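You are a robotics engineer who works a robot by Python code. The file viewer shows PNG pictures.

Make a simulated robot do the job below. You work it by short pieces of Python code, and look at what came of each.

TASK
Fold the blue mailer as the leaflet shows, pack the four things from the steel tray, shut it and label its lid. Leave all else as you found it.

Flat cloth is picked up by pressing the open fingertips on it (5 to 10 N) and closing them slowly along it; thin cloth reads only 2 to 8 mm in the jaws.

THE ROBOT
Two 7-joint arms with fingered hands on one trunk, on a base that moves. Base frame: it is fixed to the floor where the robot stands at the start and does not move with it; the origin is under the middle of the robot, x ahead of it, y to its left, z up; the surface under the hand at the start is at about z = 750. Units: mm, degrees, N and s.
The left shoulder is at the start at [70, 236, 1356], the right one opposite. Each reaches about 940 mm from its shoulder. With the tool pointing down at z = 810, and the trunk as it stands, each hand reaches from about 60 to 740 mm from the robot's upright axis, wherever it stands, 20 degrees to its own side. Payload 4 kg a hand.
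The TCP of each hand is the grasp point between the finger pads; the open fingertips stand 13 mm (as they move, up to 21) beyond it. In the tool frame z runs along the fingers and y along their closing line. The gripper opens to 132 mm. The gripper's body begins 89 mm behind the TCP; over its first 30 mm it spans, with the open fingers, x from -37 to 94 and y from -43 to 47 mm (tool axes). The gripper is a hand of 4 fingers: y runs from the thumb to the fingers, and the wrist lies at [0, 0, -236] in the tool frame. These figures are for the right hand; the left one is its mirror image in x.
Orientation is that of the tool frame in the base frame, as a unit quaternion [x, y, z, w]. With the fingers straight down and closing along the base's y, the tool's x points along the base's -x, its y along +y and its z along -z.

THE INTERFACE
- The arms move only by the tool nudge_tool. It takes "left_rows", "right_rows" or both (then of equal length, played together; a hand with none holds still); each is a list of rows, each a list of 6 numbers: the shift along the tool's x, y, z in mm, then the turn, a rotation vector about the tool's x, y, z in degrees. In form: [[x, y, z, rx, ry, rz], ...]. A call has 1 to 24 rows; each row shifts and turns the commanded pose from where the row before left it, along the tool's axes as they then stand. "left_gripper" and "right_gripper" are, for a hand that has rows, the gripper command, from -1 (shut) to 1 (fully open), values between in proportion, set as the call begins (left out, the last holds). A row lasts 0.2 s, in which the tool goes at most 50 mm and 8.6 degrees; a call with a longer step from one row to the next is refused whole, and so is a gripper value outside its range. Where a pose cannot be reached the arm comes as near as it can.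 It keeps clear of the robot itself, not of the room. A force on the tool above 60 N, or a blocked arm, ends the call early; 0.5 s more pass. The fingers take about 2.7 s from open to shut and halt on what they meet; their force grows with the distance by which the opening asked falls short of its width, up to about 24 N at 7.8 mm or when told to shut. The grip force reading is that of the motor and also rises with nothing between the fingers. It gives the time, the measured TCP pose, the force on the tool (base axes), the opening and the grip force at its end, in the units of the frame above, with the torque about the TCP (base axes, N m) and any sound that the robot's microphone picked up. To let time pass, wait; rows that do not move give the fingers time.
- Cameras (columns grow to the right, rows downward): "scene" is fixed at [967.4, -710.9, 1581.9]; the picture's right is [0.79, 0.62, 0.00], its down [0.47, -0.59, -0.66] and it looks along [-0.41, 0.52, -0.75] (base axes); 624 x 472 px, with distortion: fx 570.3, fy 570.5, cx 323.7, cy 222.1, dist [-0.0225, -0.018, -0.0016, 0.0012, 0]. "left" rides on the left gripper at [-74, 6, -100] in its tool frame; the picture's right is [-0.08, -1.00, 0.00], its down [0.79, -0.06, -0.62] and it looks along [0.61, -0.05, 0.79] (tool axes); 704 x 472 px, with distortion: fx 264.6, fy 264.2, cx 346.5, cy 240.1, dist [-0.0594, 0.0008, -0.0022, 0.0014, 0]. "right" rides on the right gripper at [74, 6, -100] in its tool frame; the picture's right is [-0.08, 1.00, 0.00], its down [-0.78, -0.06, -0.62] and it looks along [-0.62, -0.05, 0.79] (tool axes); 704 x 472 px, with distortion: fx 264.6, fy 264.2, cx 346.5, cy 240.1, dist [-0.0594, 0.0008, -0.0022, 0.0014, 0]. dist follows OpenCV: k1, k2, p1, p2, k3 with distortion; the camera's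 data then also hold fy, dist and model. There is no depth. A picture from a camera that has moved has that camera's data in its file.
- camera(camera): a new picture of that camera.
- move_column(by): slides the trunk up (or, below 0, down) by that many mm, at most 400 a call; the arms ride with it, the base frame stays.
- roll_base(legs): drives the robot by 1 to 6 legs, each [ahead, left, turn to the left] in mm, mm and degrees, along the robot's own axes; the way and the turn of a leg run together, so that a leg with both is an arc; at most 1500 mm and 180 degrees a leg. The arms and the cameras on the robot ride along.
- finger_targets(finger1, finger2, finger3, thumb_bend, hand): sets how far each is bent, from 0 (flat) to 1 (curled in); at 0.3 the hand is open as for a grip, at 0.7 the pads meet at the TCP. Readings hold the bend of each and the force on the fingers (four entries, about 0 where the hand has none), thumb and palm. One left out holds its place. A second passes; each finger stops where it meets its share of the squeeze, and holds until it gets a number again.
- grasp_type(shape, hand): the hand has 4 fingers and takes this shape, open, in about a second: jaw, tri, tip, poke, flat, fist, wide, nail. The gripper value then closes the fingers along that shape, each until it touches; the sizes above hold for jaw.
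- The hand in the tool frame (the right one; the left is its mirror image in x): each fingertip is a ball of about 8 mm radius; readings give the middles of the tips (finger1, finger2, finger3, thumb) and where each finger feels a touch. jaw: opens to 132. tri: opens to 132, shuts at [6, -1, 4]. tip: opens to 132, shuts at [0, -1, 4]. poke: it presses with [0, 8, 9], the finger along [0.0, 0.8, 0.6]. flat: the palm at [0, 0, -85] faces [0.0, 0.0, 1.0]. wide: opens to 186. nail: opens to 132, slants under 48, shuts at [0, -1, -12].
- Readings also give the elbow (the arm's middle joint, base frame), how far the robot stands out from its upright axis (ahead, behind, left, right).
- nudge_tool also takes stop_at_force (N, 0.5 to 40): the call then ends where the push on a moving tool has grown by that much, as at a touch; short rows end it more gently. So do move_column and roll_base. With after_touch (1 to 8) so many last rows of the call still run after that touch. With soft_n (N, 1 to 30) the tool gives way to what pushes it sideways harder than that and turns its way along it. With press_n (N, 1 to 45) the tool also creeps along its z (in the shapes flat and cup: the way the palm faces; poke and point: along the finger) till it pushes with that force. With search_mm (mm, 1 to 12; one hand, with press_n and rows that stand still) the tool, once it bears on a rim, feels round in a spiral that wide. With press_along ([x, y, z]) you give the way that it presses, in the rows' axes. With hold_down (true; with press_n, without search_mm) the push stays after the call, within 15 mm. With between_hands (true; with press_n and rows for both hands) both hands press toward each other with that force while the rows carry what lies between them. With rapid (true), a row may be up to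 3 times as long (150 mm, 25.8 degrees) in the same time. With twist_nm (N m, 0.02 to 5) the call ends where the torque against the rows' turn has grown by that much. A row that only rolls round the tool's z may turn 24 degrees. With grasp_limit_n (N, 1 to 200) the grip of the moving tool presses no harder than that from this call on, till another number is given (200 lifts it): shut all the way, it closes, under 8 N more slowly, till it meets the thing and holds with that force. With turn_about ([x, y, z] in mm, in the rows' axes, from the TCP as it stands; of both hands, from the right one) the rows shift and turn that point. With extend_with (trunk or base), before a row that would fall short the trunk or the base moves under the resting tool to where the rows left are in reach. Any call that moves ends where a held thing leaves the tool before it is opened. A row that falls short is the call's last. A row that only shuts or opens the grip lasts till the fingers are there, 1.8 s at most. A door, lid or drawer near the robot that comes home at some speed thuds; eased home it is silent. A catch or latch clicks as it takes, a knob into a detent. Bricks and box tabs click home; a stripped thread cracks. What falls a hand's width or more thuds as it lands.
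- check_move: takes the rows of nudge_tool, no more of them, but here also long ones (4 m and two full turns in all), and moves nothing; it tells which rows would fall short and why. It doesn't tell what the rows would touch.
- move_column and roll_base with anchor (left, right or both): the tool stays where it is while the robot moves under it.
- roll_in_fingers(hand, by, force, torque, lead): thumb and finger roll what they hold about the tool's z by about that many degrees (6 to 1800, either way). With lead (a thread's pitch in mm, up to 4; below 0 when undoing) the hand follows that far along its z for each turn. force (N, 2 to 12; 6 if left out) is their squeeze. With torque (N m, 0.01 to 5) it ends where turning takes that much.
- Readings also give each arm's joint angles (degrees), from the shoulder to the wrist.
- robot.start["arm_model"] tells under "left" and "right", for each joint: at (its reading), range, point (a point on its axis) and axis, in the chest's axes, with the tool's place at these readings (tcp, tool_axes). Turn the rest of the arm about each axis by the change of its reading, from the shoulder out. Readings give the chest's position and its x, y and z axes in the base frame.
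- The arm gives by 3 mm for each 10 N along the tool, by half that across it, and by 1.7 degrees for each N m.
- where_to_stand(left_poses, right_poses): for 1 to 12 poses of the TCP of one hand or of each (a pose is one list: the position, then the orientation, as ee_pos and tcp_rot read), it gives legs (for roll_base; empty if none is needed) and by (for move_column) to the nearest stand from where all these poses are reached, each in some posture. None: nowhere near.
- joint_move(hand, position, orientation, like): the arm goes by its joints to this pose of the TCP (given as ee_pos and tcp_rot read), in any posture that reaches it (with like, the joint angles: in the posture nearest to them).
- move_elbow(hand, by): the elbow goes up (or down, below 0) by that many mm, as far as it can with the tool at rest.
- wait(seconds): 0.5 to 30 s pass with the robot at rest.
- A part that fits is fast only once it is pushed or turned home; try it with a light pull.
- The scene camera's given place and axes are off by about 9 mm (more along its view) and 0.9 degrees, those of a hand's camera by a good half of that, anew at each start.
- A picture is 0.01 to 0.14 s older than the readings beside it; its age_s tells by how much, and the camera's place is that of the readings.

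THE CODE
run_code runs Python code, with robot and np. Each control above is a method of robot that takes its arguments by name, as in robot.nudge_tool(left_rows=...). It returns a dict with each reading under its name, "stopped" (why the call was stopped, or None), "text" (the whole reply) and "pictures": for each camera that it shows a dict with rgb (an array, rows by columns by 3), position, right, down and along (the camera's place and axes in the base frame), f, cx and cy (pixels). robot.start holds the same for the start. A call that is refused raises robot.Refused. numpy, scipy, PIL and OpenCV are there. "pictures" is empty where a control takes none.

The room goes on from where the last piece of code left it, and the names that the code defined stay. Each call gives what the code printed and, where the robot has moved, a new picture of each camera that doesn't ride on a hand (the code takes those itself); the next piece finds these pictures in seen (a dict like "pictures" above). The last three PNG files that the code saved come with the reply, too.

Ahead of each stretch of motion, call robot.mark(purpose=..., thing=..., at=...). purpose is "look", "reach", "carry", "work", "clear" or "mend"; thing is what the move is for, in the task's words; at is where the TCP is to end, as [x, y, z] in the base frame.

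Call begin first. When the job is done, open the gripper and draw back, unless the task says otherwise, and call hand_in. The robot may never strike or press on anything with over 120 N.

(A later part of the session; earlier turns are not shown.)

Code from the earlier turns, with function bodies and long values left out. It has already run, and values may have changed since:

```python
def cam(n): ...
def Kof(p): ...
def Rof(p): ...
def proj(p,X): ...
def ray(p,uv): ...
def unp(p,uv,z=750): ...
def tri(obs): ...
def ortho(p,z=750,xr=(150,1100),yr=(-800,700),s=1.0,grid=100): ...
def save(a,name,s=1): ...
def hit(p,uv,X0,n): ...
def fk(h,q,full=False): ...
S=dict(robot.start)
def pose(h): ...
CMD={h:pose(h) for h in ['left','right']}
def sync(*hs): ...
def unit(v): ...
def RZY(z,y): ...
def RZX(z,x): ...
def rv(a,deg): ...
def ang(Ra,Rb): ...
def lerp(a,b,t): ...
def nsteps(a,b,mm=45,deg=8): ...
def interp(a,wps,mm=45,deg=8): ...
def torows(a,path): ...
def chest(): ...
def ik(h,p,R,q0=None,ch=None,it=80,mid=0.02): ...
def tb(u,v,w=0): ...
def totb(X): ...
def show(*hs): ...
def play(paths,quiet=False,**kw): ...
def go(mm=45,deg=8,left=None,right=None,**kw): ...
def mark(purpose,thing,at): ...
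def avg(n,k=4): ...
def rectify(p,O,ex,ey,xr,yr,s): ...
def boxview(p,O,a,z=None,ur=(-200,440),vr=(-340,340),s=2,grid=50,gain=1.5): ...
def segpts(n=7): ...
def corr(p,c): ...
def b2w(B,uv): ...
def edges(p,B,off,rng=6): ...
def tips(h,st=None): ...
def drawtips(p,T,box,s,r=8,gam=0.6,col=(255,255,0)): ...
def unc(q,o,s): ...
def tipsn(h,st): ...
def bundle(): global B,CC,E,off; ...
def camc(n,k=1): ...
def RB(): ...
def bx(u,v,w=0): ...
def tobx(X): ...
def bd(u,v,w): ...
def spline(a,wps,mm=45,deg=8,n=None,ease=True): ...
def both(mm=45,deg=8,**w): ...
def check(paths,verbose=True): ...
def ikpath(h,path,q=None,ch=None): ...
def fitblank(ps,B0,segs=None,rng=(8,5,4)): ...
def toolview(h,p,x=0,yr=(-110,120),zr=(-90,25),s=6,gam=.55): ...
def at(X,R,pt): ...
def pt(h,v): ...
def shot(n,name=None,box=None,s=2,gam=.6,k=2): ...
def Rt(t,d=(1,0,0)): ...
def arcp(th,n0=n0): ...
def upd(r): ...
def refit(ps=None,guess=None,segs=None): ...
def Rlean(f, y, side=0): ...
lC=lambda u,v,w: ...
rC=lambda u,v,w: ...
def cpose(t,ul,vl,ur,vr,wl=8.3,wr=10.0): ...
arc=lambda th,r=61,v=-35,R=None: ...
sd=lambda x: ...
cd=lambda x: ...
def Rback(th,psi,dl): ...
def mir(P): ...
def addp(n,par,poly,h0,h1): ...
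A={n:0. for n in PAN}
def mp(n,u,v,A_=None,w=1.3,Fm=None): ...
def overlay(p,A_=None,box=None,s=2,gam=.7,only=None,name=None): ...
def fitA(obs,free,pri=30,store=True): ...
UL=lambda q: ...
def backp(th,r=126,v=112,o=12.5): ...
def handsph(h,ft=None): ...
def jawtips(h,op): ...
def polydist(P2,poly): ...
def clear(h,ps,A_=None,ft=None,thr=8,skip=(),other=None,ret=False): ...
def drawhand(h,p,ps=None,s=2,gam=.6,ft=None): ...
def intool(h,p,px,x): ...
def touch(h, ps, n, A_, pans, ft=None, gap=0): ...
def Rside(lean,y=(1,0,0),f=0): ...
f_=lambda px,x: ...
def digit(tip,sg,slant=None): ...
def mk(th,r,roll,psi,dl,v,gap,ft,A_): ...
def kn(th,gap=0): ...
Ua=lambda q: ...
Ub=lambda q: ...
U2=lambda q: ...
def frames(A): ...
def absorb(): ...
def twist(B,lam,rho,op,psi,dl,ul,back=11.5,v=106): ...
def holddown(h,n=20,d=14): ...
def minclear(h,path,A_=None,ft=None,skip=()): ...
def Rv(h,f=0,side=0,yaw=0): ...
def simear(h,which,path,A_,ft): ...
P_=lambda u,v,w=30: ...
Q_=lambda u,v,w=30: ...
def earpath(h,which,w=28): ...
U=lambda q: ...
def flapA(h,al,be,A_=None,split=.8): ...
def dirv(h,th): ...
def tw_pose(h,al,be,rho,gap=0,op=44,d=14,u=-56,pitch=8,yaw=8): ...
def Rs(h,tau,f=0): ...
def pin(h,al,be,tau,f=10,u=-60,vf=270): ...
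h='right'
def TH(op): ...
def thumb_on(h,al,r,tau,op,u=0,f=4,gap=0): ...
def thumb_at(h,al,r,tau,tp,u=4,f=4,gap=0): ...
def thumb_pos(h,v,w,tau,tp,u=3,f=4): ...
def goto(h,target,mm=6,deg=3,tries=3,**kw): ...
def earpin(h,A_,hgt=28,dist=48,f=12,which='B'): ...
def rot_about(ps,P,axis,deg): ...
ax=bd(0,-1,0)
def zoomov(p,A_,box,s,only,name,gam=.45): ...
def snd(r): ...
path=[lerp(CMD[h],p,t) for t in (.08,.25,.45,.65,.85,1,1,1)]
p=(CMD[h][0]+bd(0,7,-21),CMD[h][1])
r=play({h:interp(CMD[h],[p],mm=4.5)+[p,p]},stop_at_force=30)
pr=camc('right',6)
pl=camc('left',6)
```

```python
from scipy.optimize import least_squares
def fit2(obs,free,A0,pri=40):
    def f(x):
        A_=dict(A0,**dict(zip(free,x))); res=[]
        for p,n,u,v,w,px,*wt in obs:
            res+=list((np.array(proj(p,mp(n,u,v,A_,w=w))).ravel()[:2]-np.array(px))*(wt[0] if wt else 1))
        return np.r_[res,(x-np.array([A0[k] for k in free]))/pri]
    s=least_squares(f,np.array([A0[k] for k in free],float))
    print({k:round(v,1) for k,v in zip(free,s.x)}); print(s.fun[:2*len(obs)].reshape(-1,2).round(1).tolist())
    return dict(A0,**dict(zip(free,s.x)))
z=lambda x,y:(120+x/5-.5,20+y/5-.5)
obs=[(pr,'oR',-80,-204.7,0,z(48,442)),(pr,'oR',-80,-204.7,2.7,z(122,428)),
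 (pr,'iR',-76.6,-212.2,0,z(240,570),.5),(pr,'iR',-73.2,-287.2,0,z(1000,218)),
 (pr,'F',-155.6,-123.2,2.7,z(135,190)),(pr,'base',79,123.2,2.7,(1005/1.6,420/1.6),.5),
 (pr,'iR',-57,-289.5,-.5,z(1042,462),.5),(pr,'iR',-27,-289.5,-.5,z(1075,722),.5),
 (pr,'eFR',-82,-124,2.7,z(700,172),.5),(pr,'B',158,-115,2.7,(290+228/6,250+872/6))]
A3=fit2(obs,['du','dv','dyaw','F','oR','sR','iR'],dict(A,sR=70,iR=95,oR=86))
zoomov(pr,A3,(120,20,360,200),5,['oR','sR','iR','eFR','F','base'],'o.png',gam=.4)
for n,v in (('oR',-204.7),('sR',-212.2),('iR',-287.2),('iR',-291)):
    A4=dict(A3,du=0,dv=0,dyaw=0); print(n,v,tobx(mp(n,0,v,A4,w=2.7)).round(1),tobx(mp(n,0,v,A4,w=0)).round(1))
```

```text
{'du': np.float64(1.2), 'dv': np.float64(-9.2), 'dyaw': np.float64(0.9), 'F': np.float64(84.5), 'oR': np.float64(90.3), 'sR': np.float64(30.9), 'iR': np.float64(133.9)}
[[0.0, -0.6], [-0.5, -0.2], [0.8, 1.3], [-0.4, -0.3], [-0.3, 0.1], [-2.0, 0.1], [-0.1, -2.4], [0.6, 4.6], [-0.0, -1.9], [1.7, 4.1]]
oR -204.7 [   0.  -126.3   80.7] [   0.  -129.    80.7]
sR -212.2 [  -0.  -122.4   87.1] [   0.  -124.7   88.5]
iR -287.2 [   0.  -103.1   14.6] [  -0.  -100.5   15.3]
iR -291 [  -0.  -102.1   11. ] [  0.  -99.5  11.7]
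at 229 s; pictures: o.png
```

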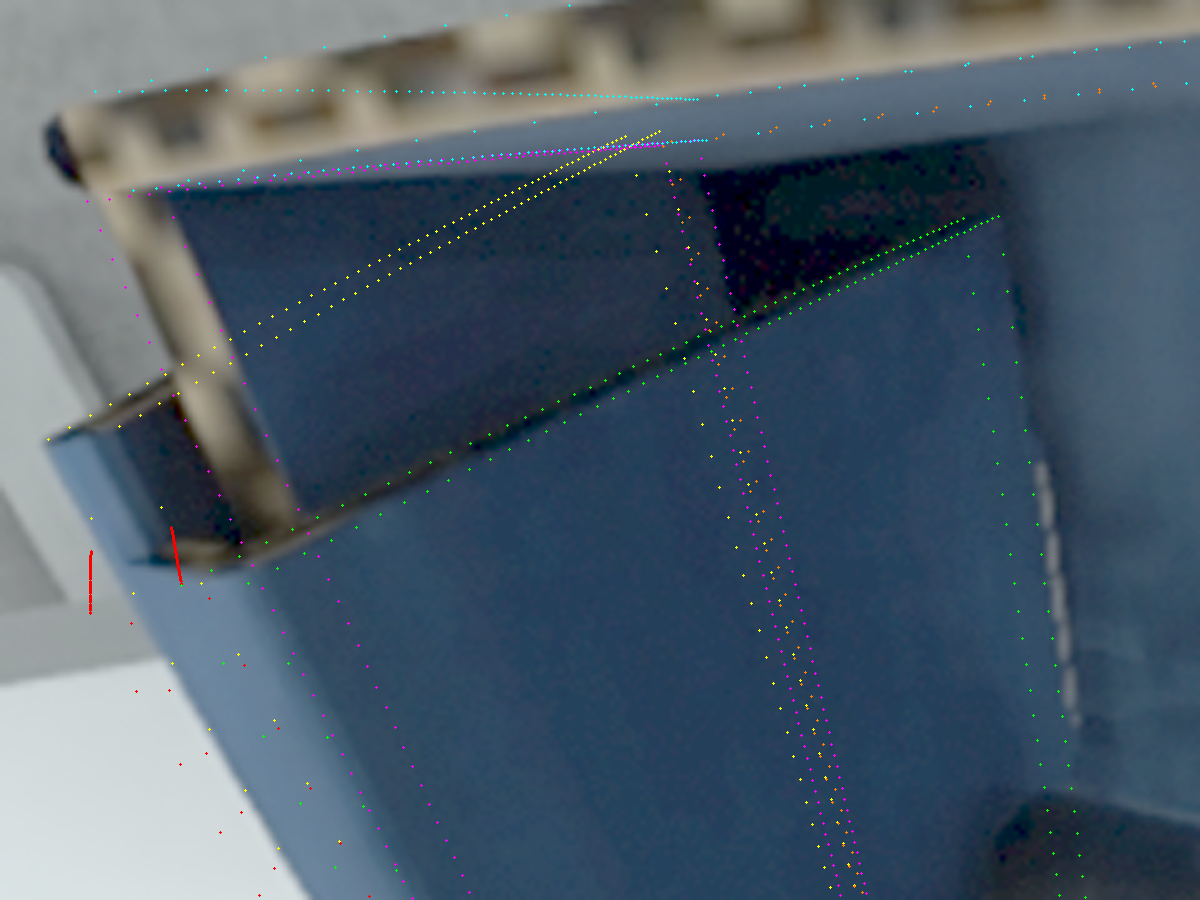

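```python
save(np.clip((pl['rgb'][220:320,0:150]/255.)**.35*255*1.25,0,255).astype(np.uint8),'l.png',8)
zl=lambda x,y:(x/3-.5,150+y/3-.5)
obs2=obs+[(pl,'iR',73.2,-287.2,0,zl(232,412)),(pl,'iR',27,-289.5,-.5,zl(90,325)),(pl,'iR',57,-289.5,-.5,zl(183,378)),(pl,'B',158,-115,2.7,zl(66,676))]
A3=fit2(obs2,['du','dv','dyaw','F','oR','sR','iR'],dict(A,sR=70,iR=95,oR=86))
zoomov(pl,A3,(0,220,200,400),5,['oR','sR','iR','B','base'],'o.png',gam=.35)
for n,v in (('oR',-204.7),('sR',-212.2),('iR',-287.2),('iR',-291)):
    A4=dict(A3,du=0,dv=0,dyaw=0); print(n,v,tobx(mp(n,0,v,A4,w=2.7)).round(1),tobx(mp(n,0,v,A4,w=0)).round(1))
```

```text
{'du': np.float64(0.5), 'dv': np.float64(-8.7), 'dyaw': np.float64(1.3), 'F': np.float64(84.4), 'oR': np.float64(90.2), 'sR': np.float64(40.9), 'iR': np.float64(124.4)}
[[-0.4, 0.9], [-1.0, 1.2], [4.8, 0.4], [0.6, -0.9], [-0.6, 0.3], [-0.8, -0.6], [0.5, -2.8], [1.3, 4.0], [0.0, -1.7], [3.7, 4.0], [-1.8, 4.4], [-8.0, -1.5], [-1.5, 3.1], [-2.7, -1.5]]
oR -204.7 [  -0.  -126.5   80.7] [   0.  -129.2   80.7]
sR -212.2 [  -0.  -121.5   86.3] [   0.  -123.6   88.1]
iR -287.2 [  -0.  -102.8   13.7] [   0.  -100.2   14.4]
iR -291 [   0.  -101.8   10.1] [ -0.  -99.2  10.7]
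at 229 s; pictures: l.png, o.png
```

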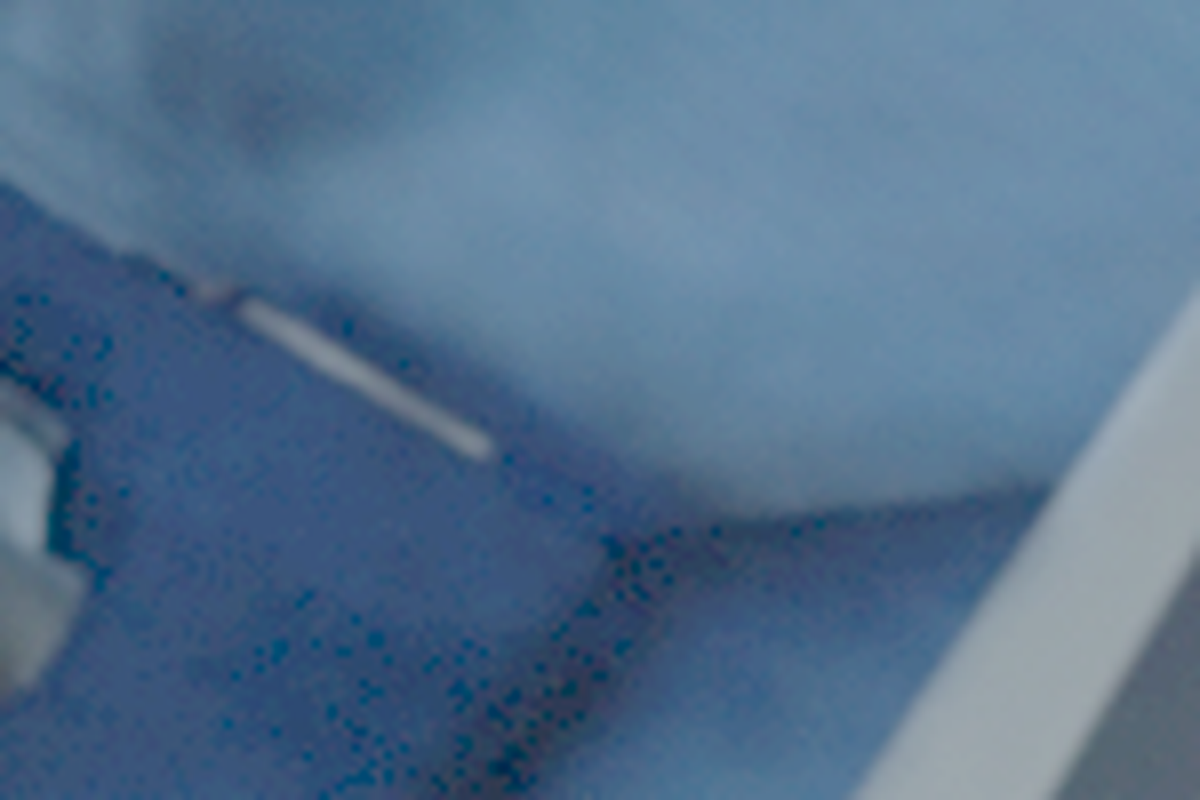

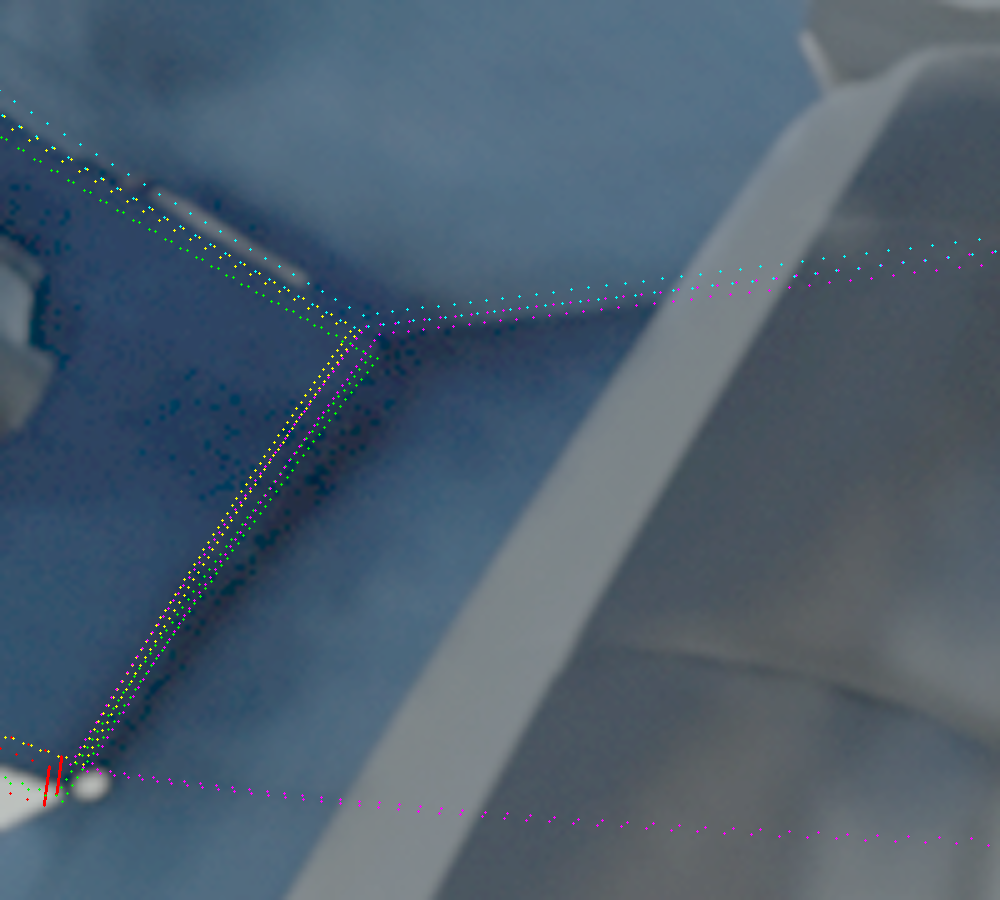

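```python
A.update(du=0.8,dv=-8.9,dyaw=1.1,F=84.4,sR=75,iR=90); absorb()
sync('right'); Pth=pt(h,S['right_fingertips'][3]); print(tobx(Pth))
path=[rot_about(CMD[h],Pth,bd(1,0,0),d) for d in (2,4,6,8,9,9,9)]
print(tobx(path[-1][0]+path[-1][1]@np.array(S['right_fingertips'][1])))
r=play({h:path},right_gripper=-1); snd(r)
show('left','right'); print([tobx(t).round(1) for t in tips('right')],S['right_bend'],S['right_fingertips'])
pr=camc('right',3); overlay(pr,A,None,1.6,name='o.png',only=['base','F','B'],gam=.5)
```

```text
box [ 45.6 238.8   0.2] -15.708930520158864
[  -2.1 -135.3   31.1]
[  -0.5 -100.2   37.7]
>> ["right joints allow a turn about the tool's z of: [110.0, -250.0]", 'stops so far: 2, the hardest at 61 N']
[]
left tb [ 80.1 378.2  30.3] dcmd [ 2.4 -1.4  0. ] 0.3 F [-1.4 -3.   8.1] w 2.3 ff [4.2, 8.3, 11.4, 0.0, 20.2, 0.1] q [ 50.  43. -96. 112. -53. -47.  33.]
right tb [ 41.4 138.3  40.9] dcmd [-0.6 -1.7 -0.9] 0.6 F [-0.2  0.5 -0.1] w 21.1 ff [4.5, 5.7, 7.5, 0.0, 18.7, 0.0] q [  66.   35. -116.  115.  -47.  -36.   70.]
stopped None t 230.3
[array([-24.8, -99.5,  35.4]), array([ -1.3, -99.9,  37.9]), array([  21.6, -100.5,   37. ]), array([  -1.9, -135.2,   31.7])] [0.74, 0.73, 0.73, 0.53] [[23.1, -0.2, 3.5], [-0.5, 0.2, 2.9], [-23.3, -0.2, 5.6], [-0.5, -35.6, 2.8]]
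at 230 s; pictures: scene, o.png
```

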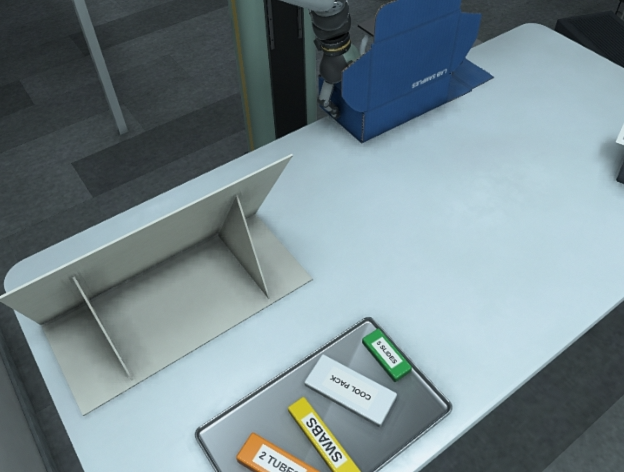

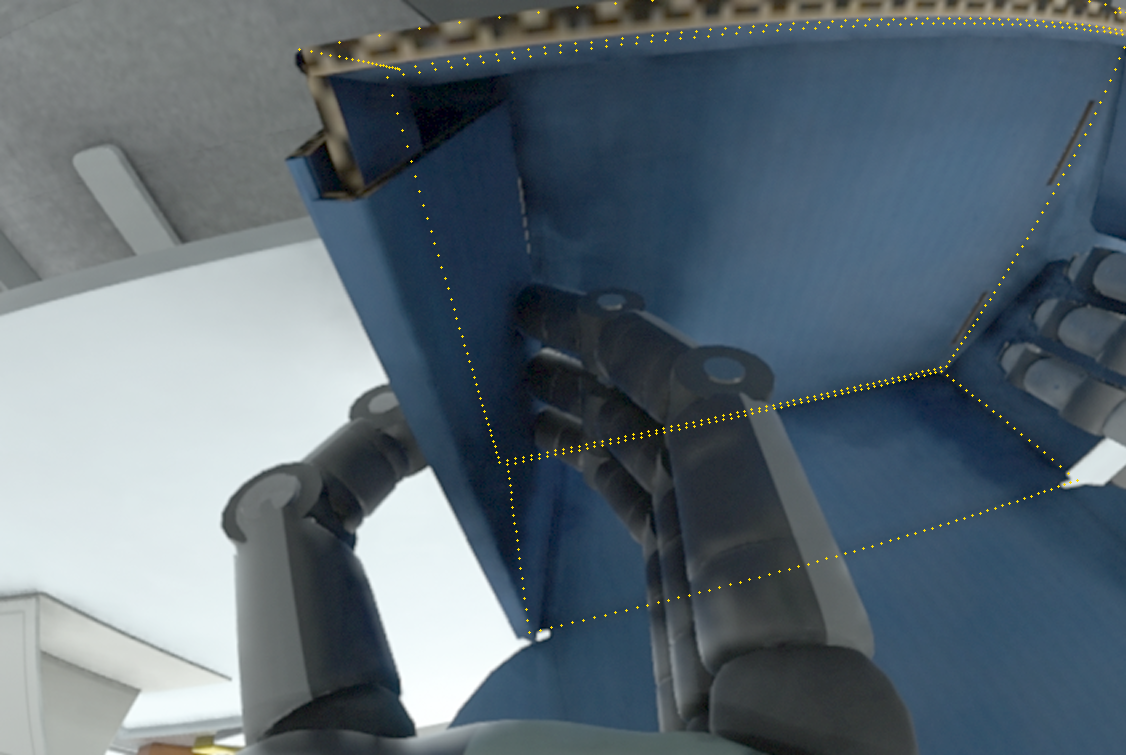

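```python
pr_old=pr_prev if 'pr_prev' in globals() else obs[0][0]
pr=camc('right',8)
save(np.clip((pr['rgb'][20:200,160:360]/255.)**.4*255,0,255).astype(np.uint8),'r.png',6)
save(np.clip((pr['rgb'][80:140,170:250]/255.)**.4*255,0,255).astype(np.uint8),'r2.png',14)
pl=camc('left',8); save(np.clip((pl['rgb'][220:320,0:150]/255.)**.35*255*1.25,0,255).astype(np.uint8),'l.png',8)
print(tobx(pr['position']),tobx(pr_old['position']),tobx(pl['position']))
for X in [(27,-117,2.7),(27,-123,2.7),(57,-117,2.7),(57,-123,2.7),(27,-100,5),(57,-100,5),(27,-100,10),(57,-100,10),(79,-100,2.7),(79,-20,2.7)]:
    print(X,((np.array(proj(pl,bx(*X))).ravel()[:2]-np.array([0,220])+.5)*8).round(0))
```

```text
[ -88.  -107.5  133.6] [-89.1 -93.1 127.7] [-49.5 167.6 103.1]
(27, -117, 2.7) [110. 232.]
(27, -123, 2.7) [ 79. 239.]
(57, -117, 2.7) [396. 407.]
(57, -123, 2.7) [363. 412.]
(27, -100, 5) [185. 231.]
(57, -100, 5) [479. 412.]
(27, -100, 10) [148. 274.]
(57, -100, 10) [448. 454.]
(79, -100, 2.7) [684. 507.]
(79, -20, 2.7) [1233.  444.]
at 230 s; pictures: r.png, r2.png, l.png
```

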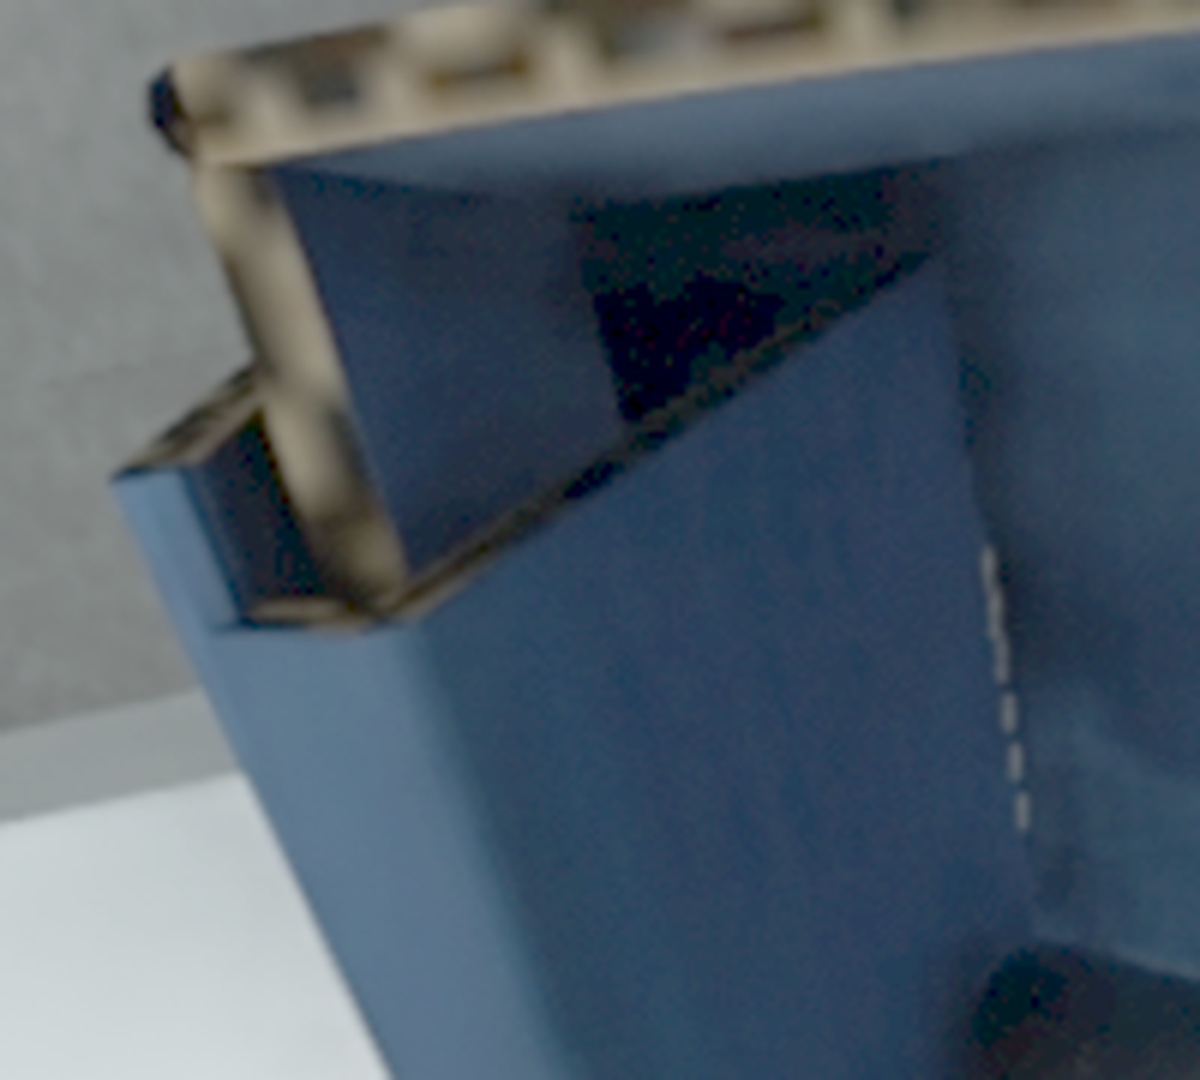

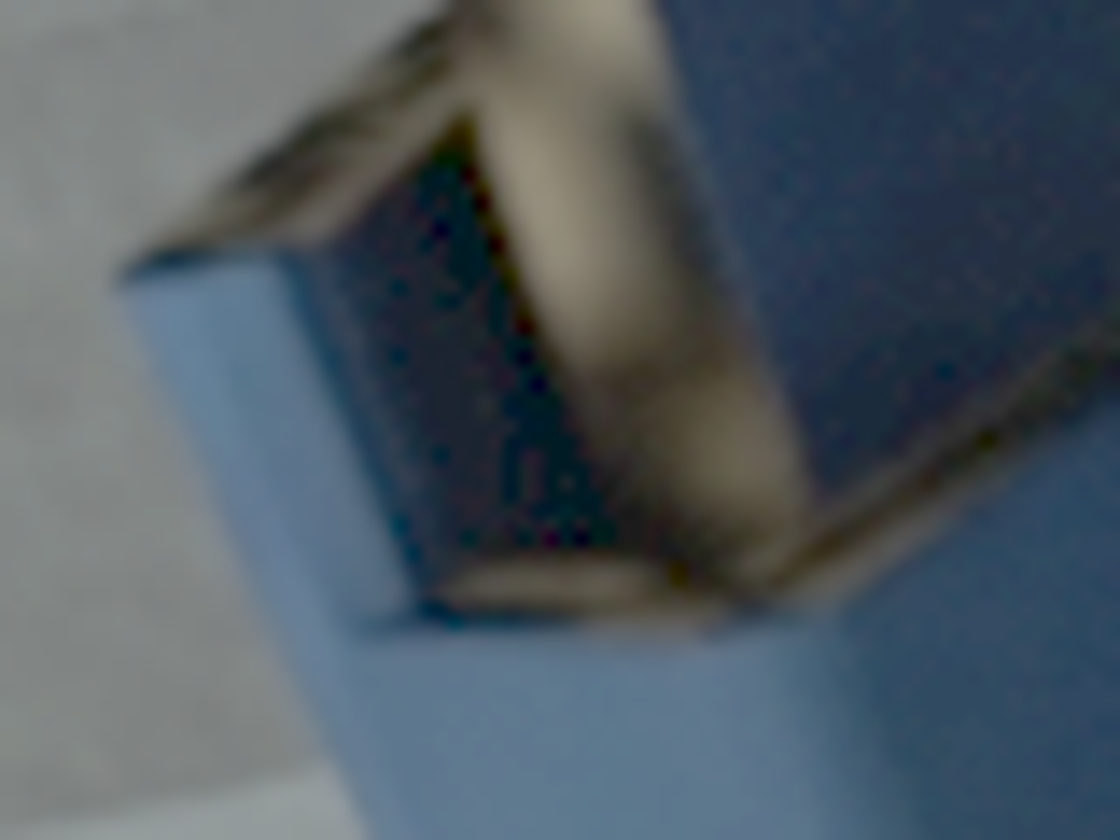

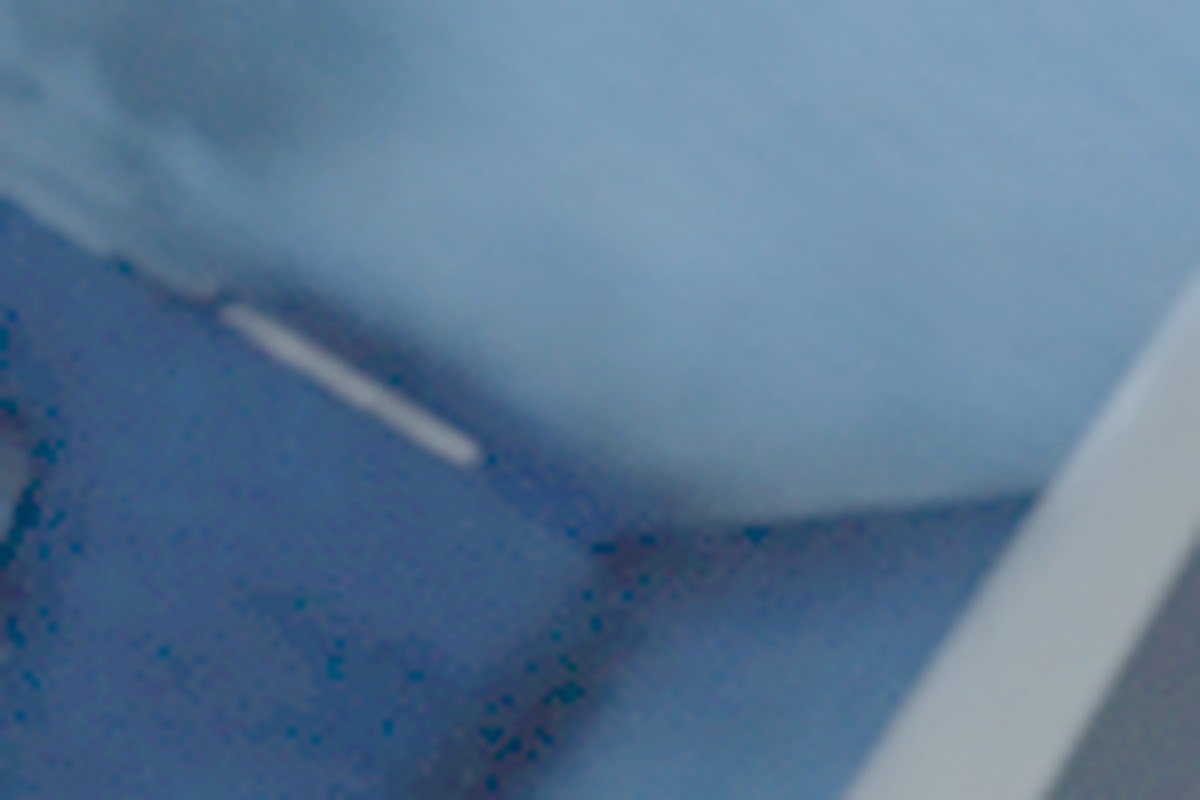

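```python
print(S['right_touch'],S['right_wrist_torque'],S['right_grasp_force'])
for t in S['right_touch']:
    if t: print(tobx(pt(h,t)).round(1))
save(np.clip((pr['rgb'][280:430,270:400]/255.)**.35*255,0,255).astype(np.uint8),'r.png',7)
ps=camc('scene',8); save(np.clip((ps['rgb'][60:150,310:390]/255.)**.5*255,0,255).astype(np.uint8),'s.png',11)
save(np.clip((pl['rgb'][280:420,0:120]/255.)**.35*255*1.25,0,255).astype(np.uint8),'l.png',7)
```

```text
[[23.0, -6.0, 4.6], [0.3, -6.9, 4.3], [-22.9, -6.2, 5.6], [0.6, -29.4, 3.9]] [-0.09, 0.04, 0.1] 24.1
[ -24.7 -105.    33.3]
[  -2.1 -106.6   35.2]
[  21.1 -106.4   35.9]
[  -2.8 -128.8   31.6]
at 230 s; pictures: r.png, s.png, l.png
```

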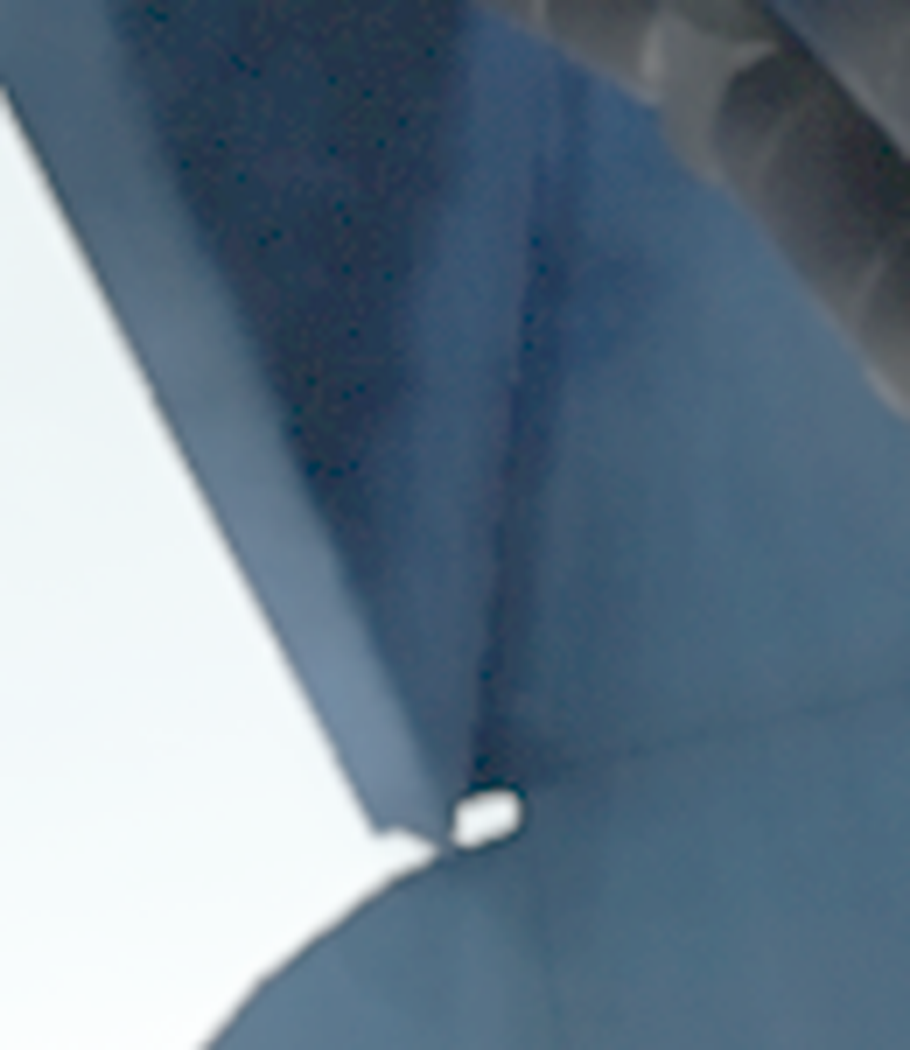

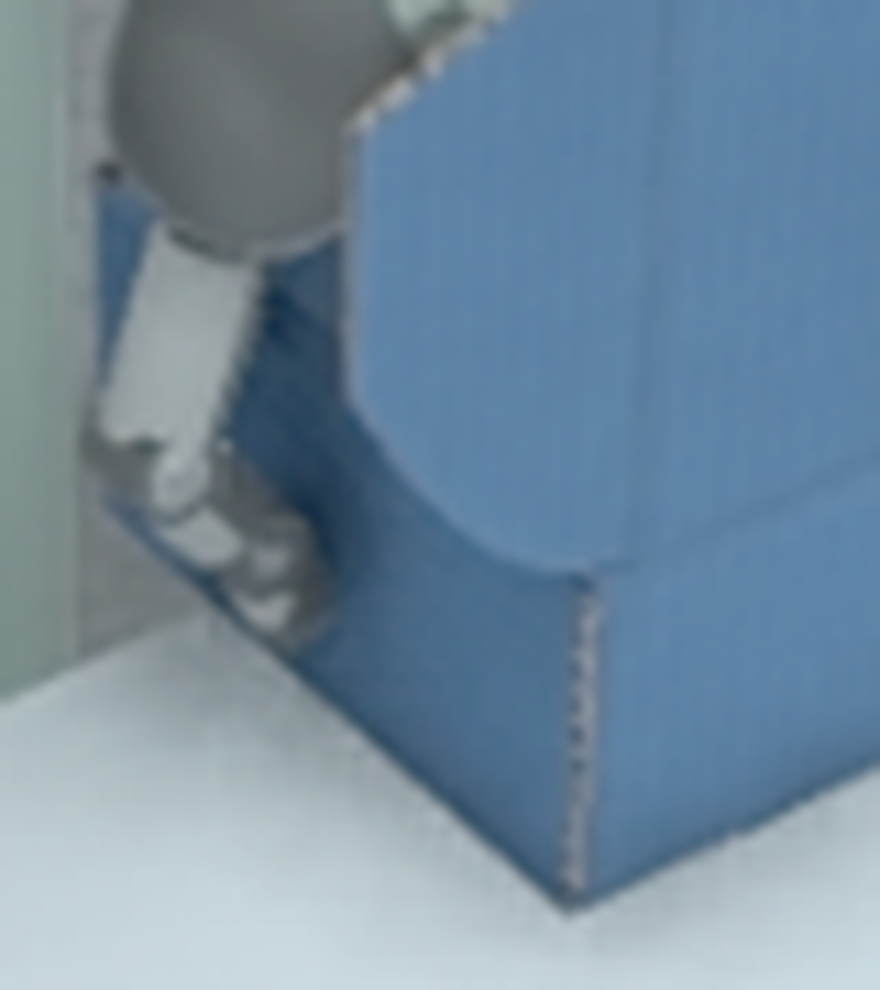

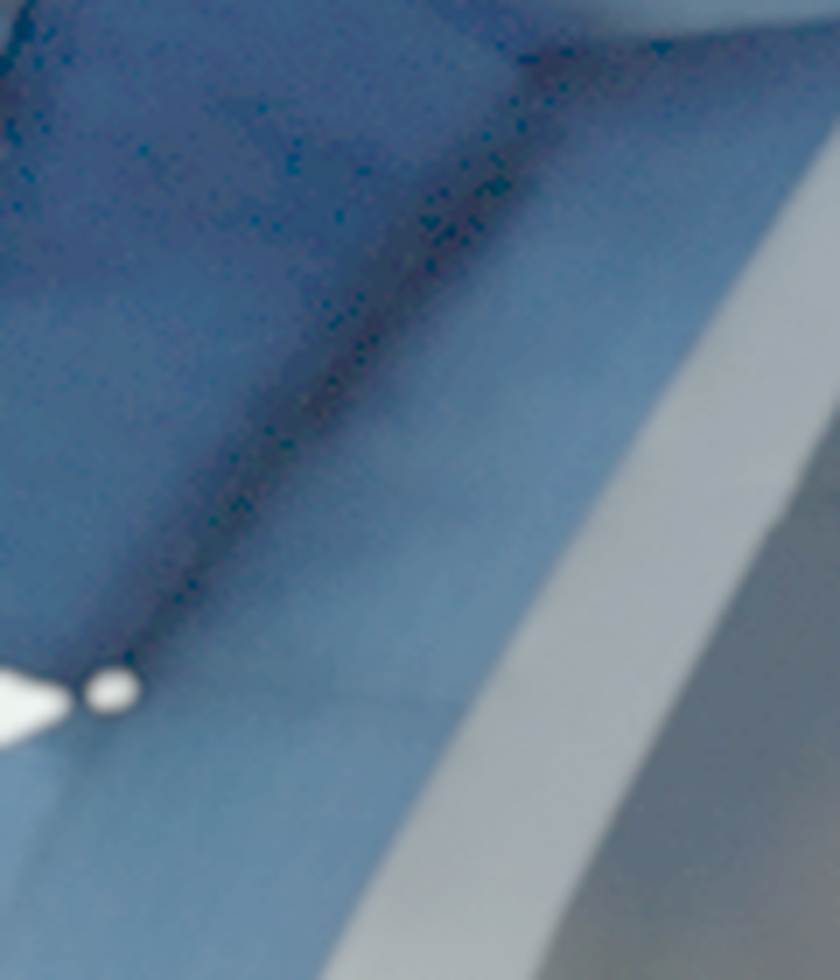

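```python
mark('mend','right inner wall of the blue mailer',pose('right')[0])
r=robot.finger_targets(finger1=.61,finger2=.61,finger3=.61,hand='right'); upd(r); snd(r)
show('right'); print([tobx(t).round(1) for t in tips('right')],S['right_bend'])
sync('left'); Hb=bx(80,0,1.35)
CMD['left']=(CMD['left'][0]-np.array([0,0,2.5]),CMD['left'][1])
path=[rot_about(pose('left'),Hb,ax,d) for d in (-1,-2.5,-4)]
mark('mend','back wall of the blue mailer',path[-1][0])
r=play({'left':path}); snd(r)
show('left','right'); print([tobx(t).round(1) for t in tips('right')],S['right_bend'])
A.update(B=87.5,sR=62,iR=80)
pr=camc('right',4); overlay(pr,A,None,1.6,name='o.png',only=['base','F','B','lid'],gam=.5)
ps=camc('scene',3); overlay(ps,A,(250,0,520,200),4,name='o2.png',only=['oR','lid','tuck','B','iL','oL'])
```

```text
[]
right tb [ 41.5 138.1  41.1] dcmd [-0.4 -1.9 -0.7] 0.5 F [-0.2 -1.   0.9] w 47.6 ff [0.4, 0.0, 0.3, 0.0, 1.3, 0.1] q [  66.   36. -116.  115.  -47.  -36.   70.]
stopped None t 231.6
[array([-24. , -77.3,  36.4]), array([ -1.2, -72.5,  37.6]), array([ 21.8, -78.6,  38.2]), array([  -2.5, -136.1,   31.2])] [0.61, 0.57, 0.61, 0.53]
>> ["left joints allow a turn about the tool's z of: [230.0, -160.0]", 'stops so far: 2, the hardest at 61 N', 'stopped in row 3 (right hand): the held thing left the tool; the commanded pose is now the measured one']
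[]
left tb [ 78.8 378.2  31.9] dcmd [0. 0. 0.] 0.0 F [-0.5 -0.9  0. ] w 2.4 ff [5.4, 7.5, 7.2, 0.0, 19.5, 0.0] q [ 50.  42. -94. 111. -58. -44.  36.]
right tb [ 41.9 139.8  40.1] dcmd [-0.  -0.3 -1.7] 0.5 F [-0.3  0.4  0. ] w 46.5 ff [0.0, 0.4, 0.3, 0.0, 0.1, 0.0] q [  66.   36. -116.  115.  -47.  -36.   70.]
stopped stopped in row 3 (right hand): the held thing left the tool; the commanded pose is now the measured one t 232.7
[array([-23.4, -76.9,  34.3]), array([ -0.2, -76.4,  36.7]), array([ 22.2, -76.9,  37.2]), array([  -2.4, -132.9,   31.1])] [0.61, 0.61, 0.61, 0.54]
at 233 s; pictures: scene, o.png, o2.png
```

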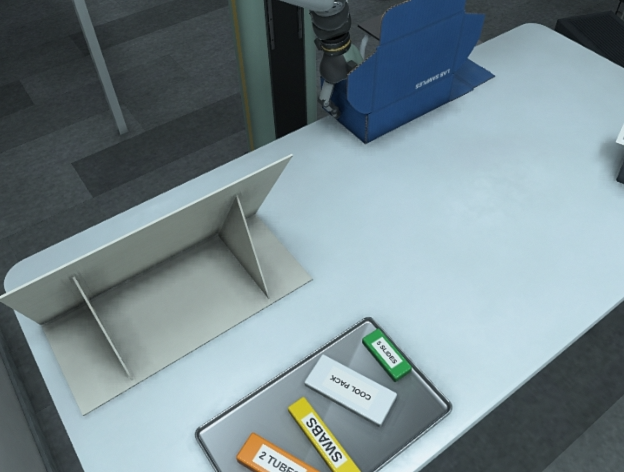

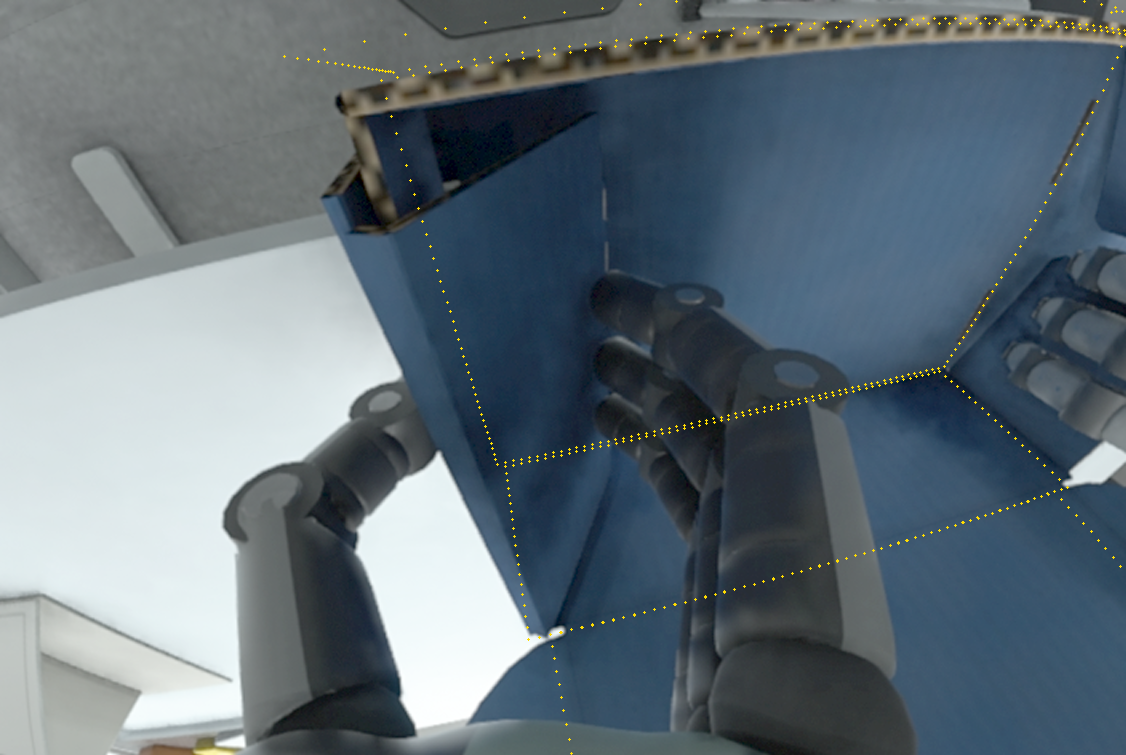

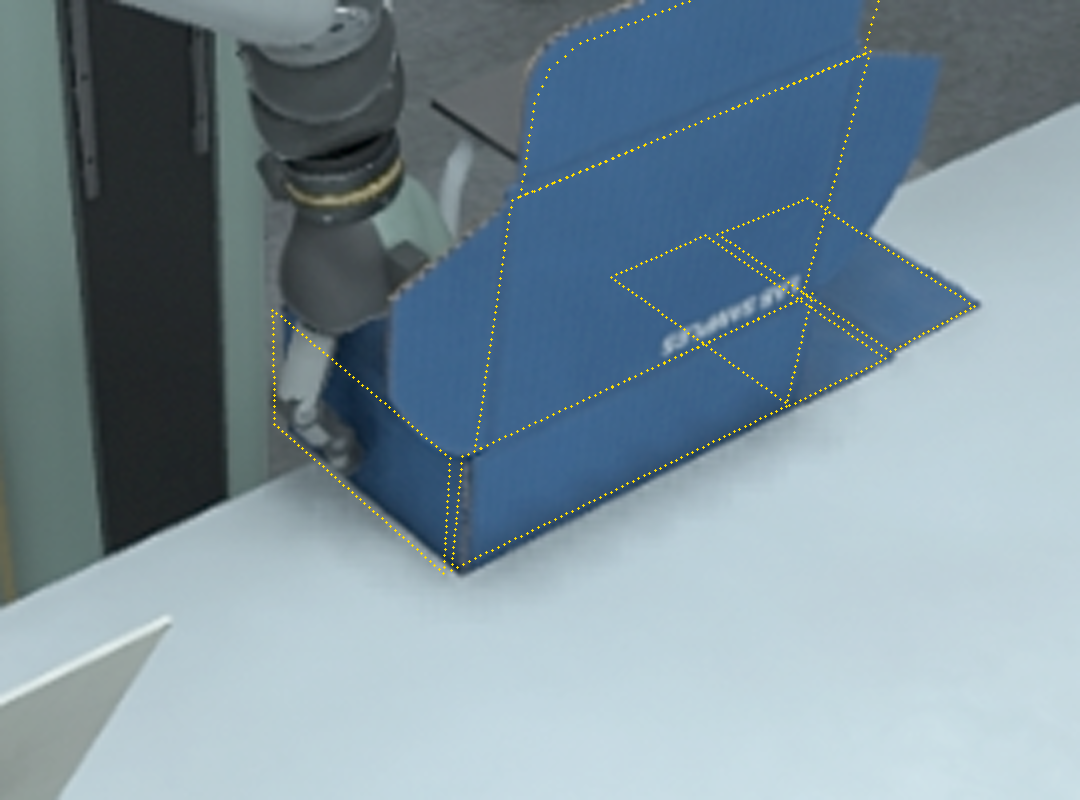

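```python
mark('work','right inner wall of the blue mailer',pose('right')[0])
r=robot.finger_targets(finger1=.86,finger2=.86,finger3=.86,hand='right'); upd(r); snd(r)
show('right'); print([tobx(t).round(1) for t in tips('right')],S['right_bend'])
r=robot.wait(seconds=0.6); upd(r); snd(r)
show('left','right'); print([tobx(t).round(1) for t in tips('right')],S['right_bend'],S['right_fingertips'])
pr=camc('right',4); overlay(pr,A,None,1.6,name='o.png',only=['base'],gam=.5)
```

```text
[]
right tb [ 42.6 140.6  42.1] dcmd [0.7 0.5 0.3] 0.5 F [1.  4.  0.3] w 28.2 ff [3.5, 0.0, 3.8, 0.0, 4.1, 0.0] q [  66.   35. -115.  115.  -47.  -36.   70.]
stopped None t 233.7
[array([-23.4, -98.4,  39.4]), array([ -0.8, -91. ,  39.3]), array([ 22. , -98.3,  41.6]), array([  -0.9, -135.3,   31.9])] [0.74, 0.71, 0.74, 0.52]
[]
left tb [ 78.7 377.7  32.1] dcmd [-0.1 -0.5  0.2] 0.4 F [-1.4 -3.4  1. ] w 2.4 ff [3.9, 8.0, 10.1, 0.0, 18.5, 0.0] q [ 50.  42. -94. 111. -58. -44.  36.]
right tb [ 42.8 140.8  42.2] dcmd [0.9 0.8 0.4] 0.5 F [1.3 3.6 0.4] w 28.1 ff [3.8, 0.1, 3.9, 0.0, 4.3, 0.1] q [  66.   35. -115.  115.  -47.  -36.   70.]
stopped None t 234.5
[array([-23.8, -99.2,  40. ]), array([ -0.7, -90.7,  39.4]), array([ 22.6, -98.2,  42.8]), array([  -0.7, -135.1,   32.1])] [0.75, 0.71, 0.74, 0.52] [[23.1, -1.9, -0.1], [0.4, 6.7, 3.9], [-23.3, 0.4, 1.1], [-0.4, -38.2, 3.1]]
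at 234 s; pictures: scene, o.png
```

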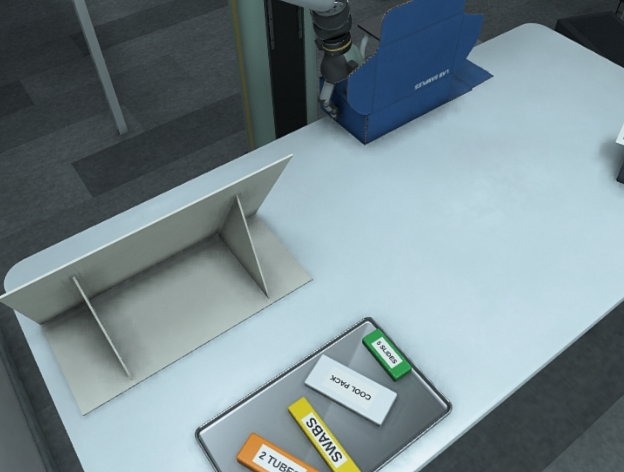

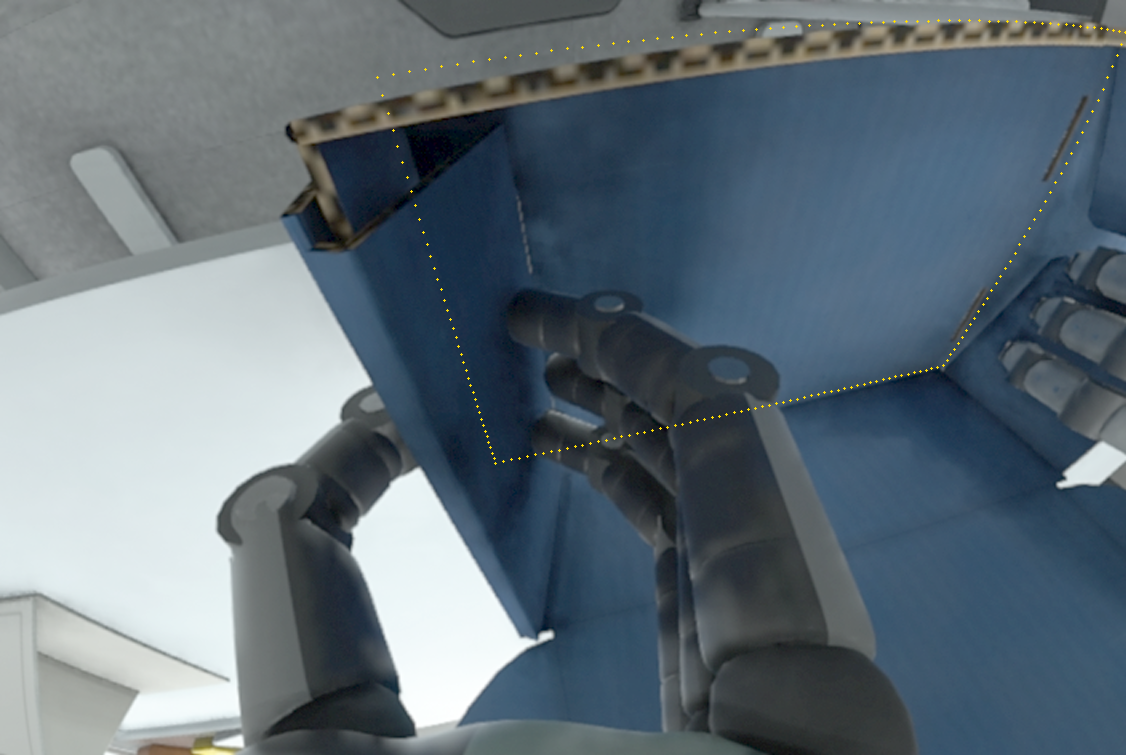

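```python
pr=camc('right',8)
save(np.clip((pr['rgb'][60:200,165:365]/255.)**.45*255,0,255).astype(np.uint8),'r.png',6)
save(np.clip((pr['rgb'][112:172,168:248]/255.)**.45*255,0,255).astype(np.uint8),'r2.png',14)
pl=camc('left',10); save(np.clip((pl['rgb'][200:320,0:150]/255.)**.35*255*1.25,0,255).astype(np.uint8),'l.png',8)
print(tobx(pr['position']),tobx(pl['position']))
```

```text
[ -87.6 -105.4  133.1] [-47.7 167.2 109.4]
at 234 s; pictures: r.png, r2.png, l.png
```

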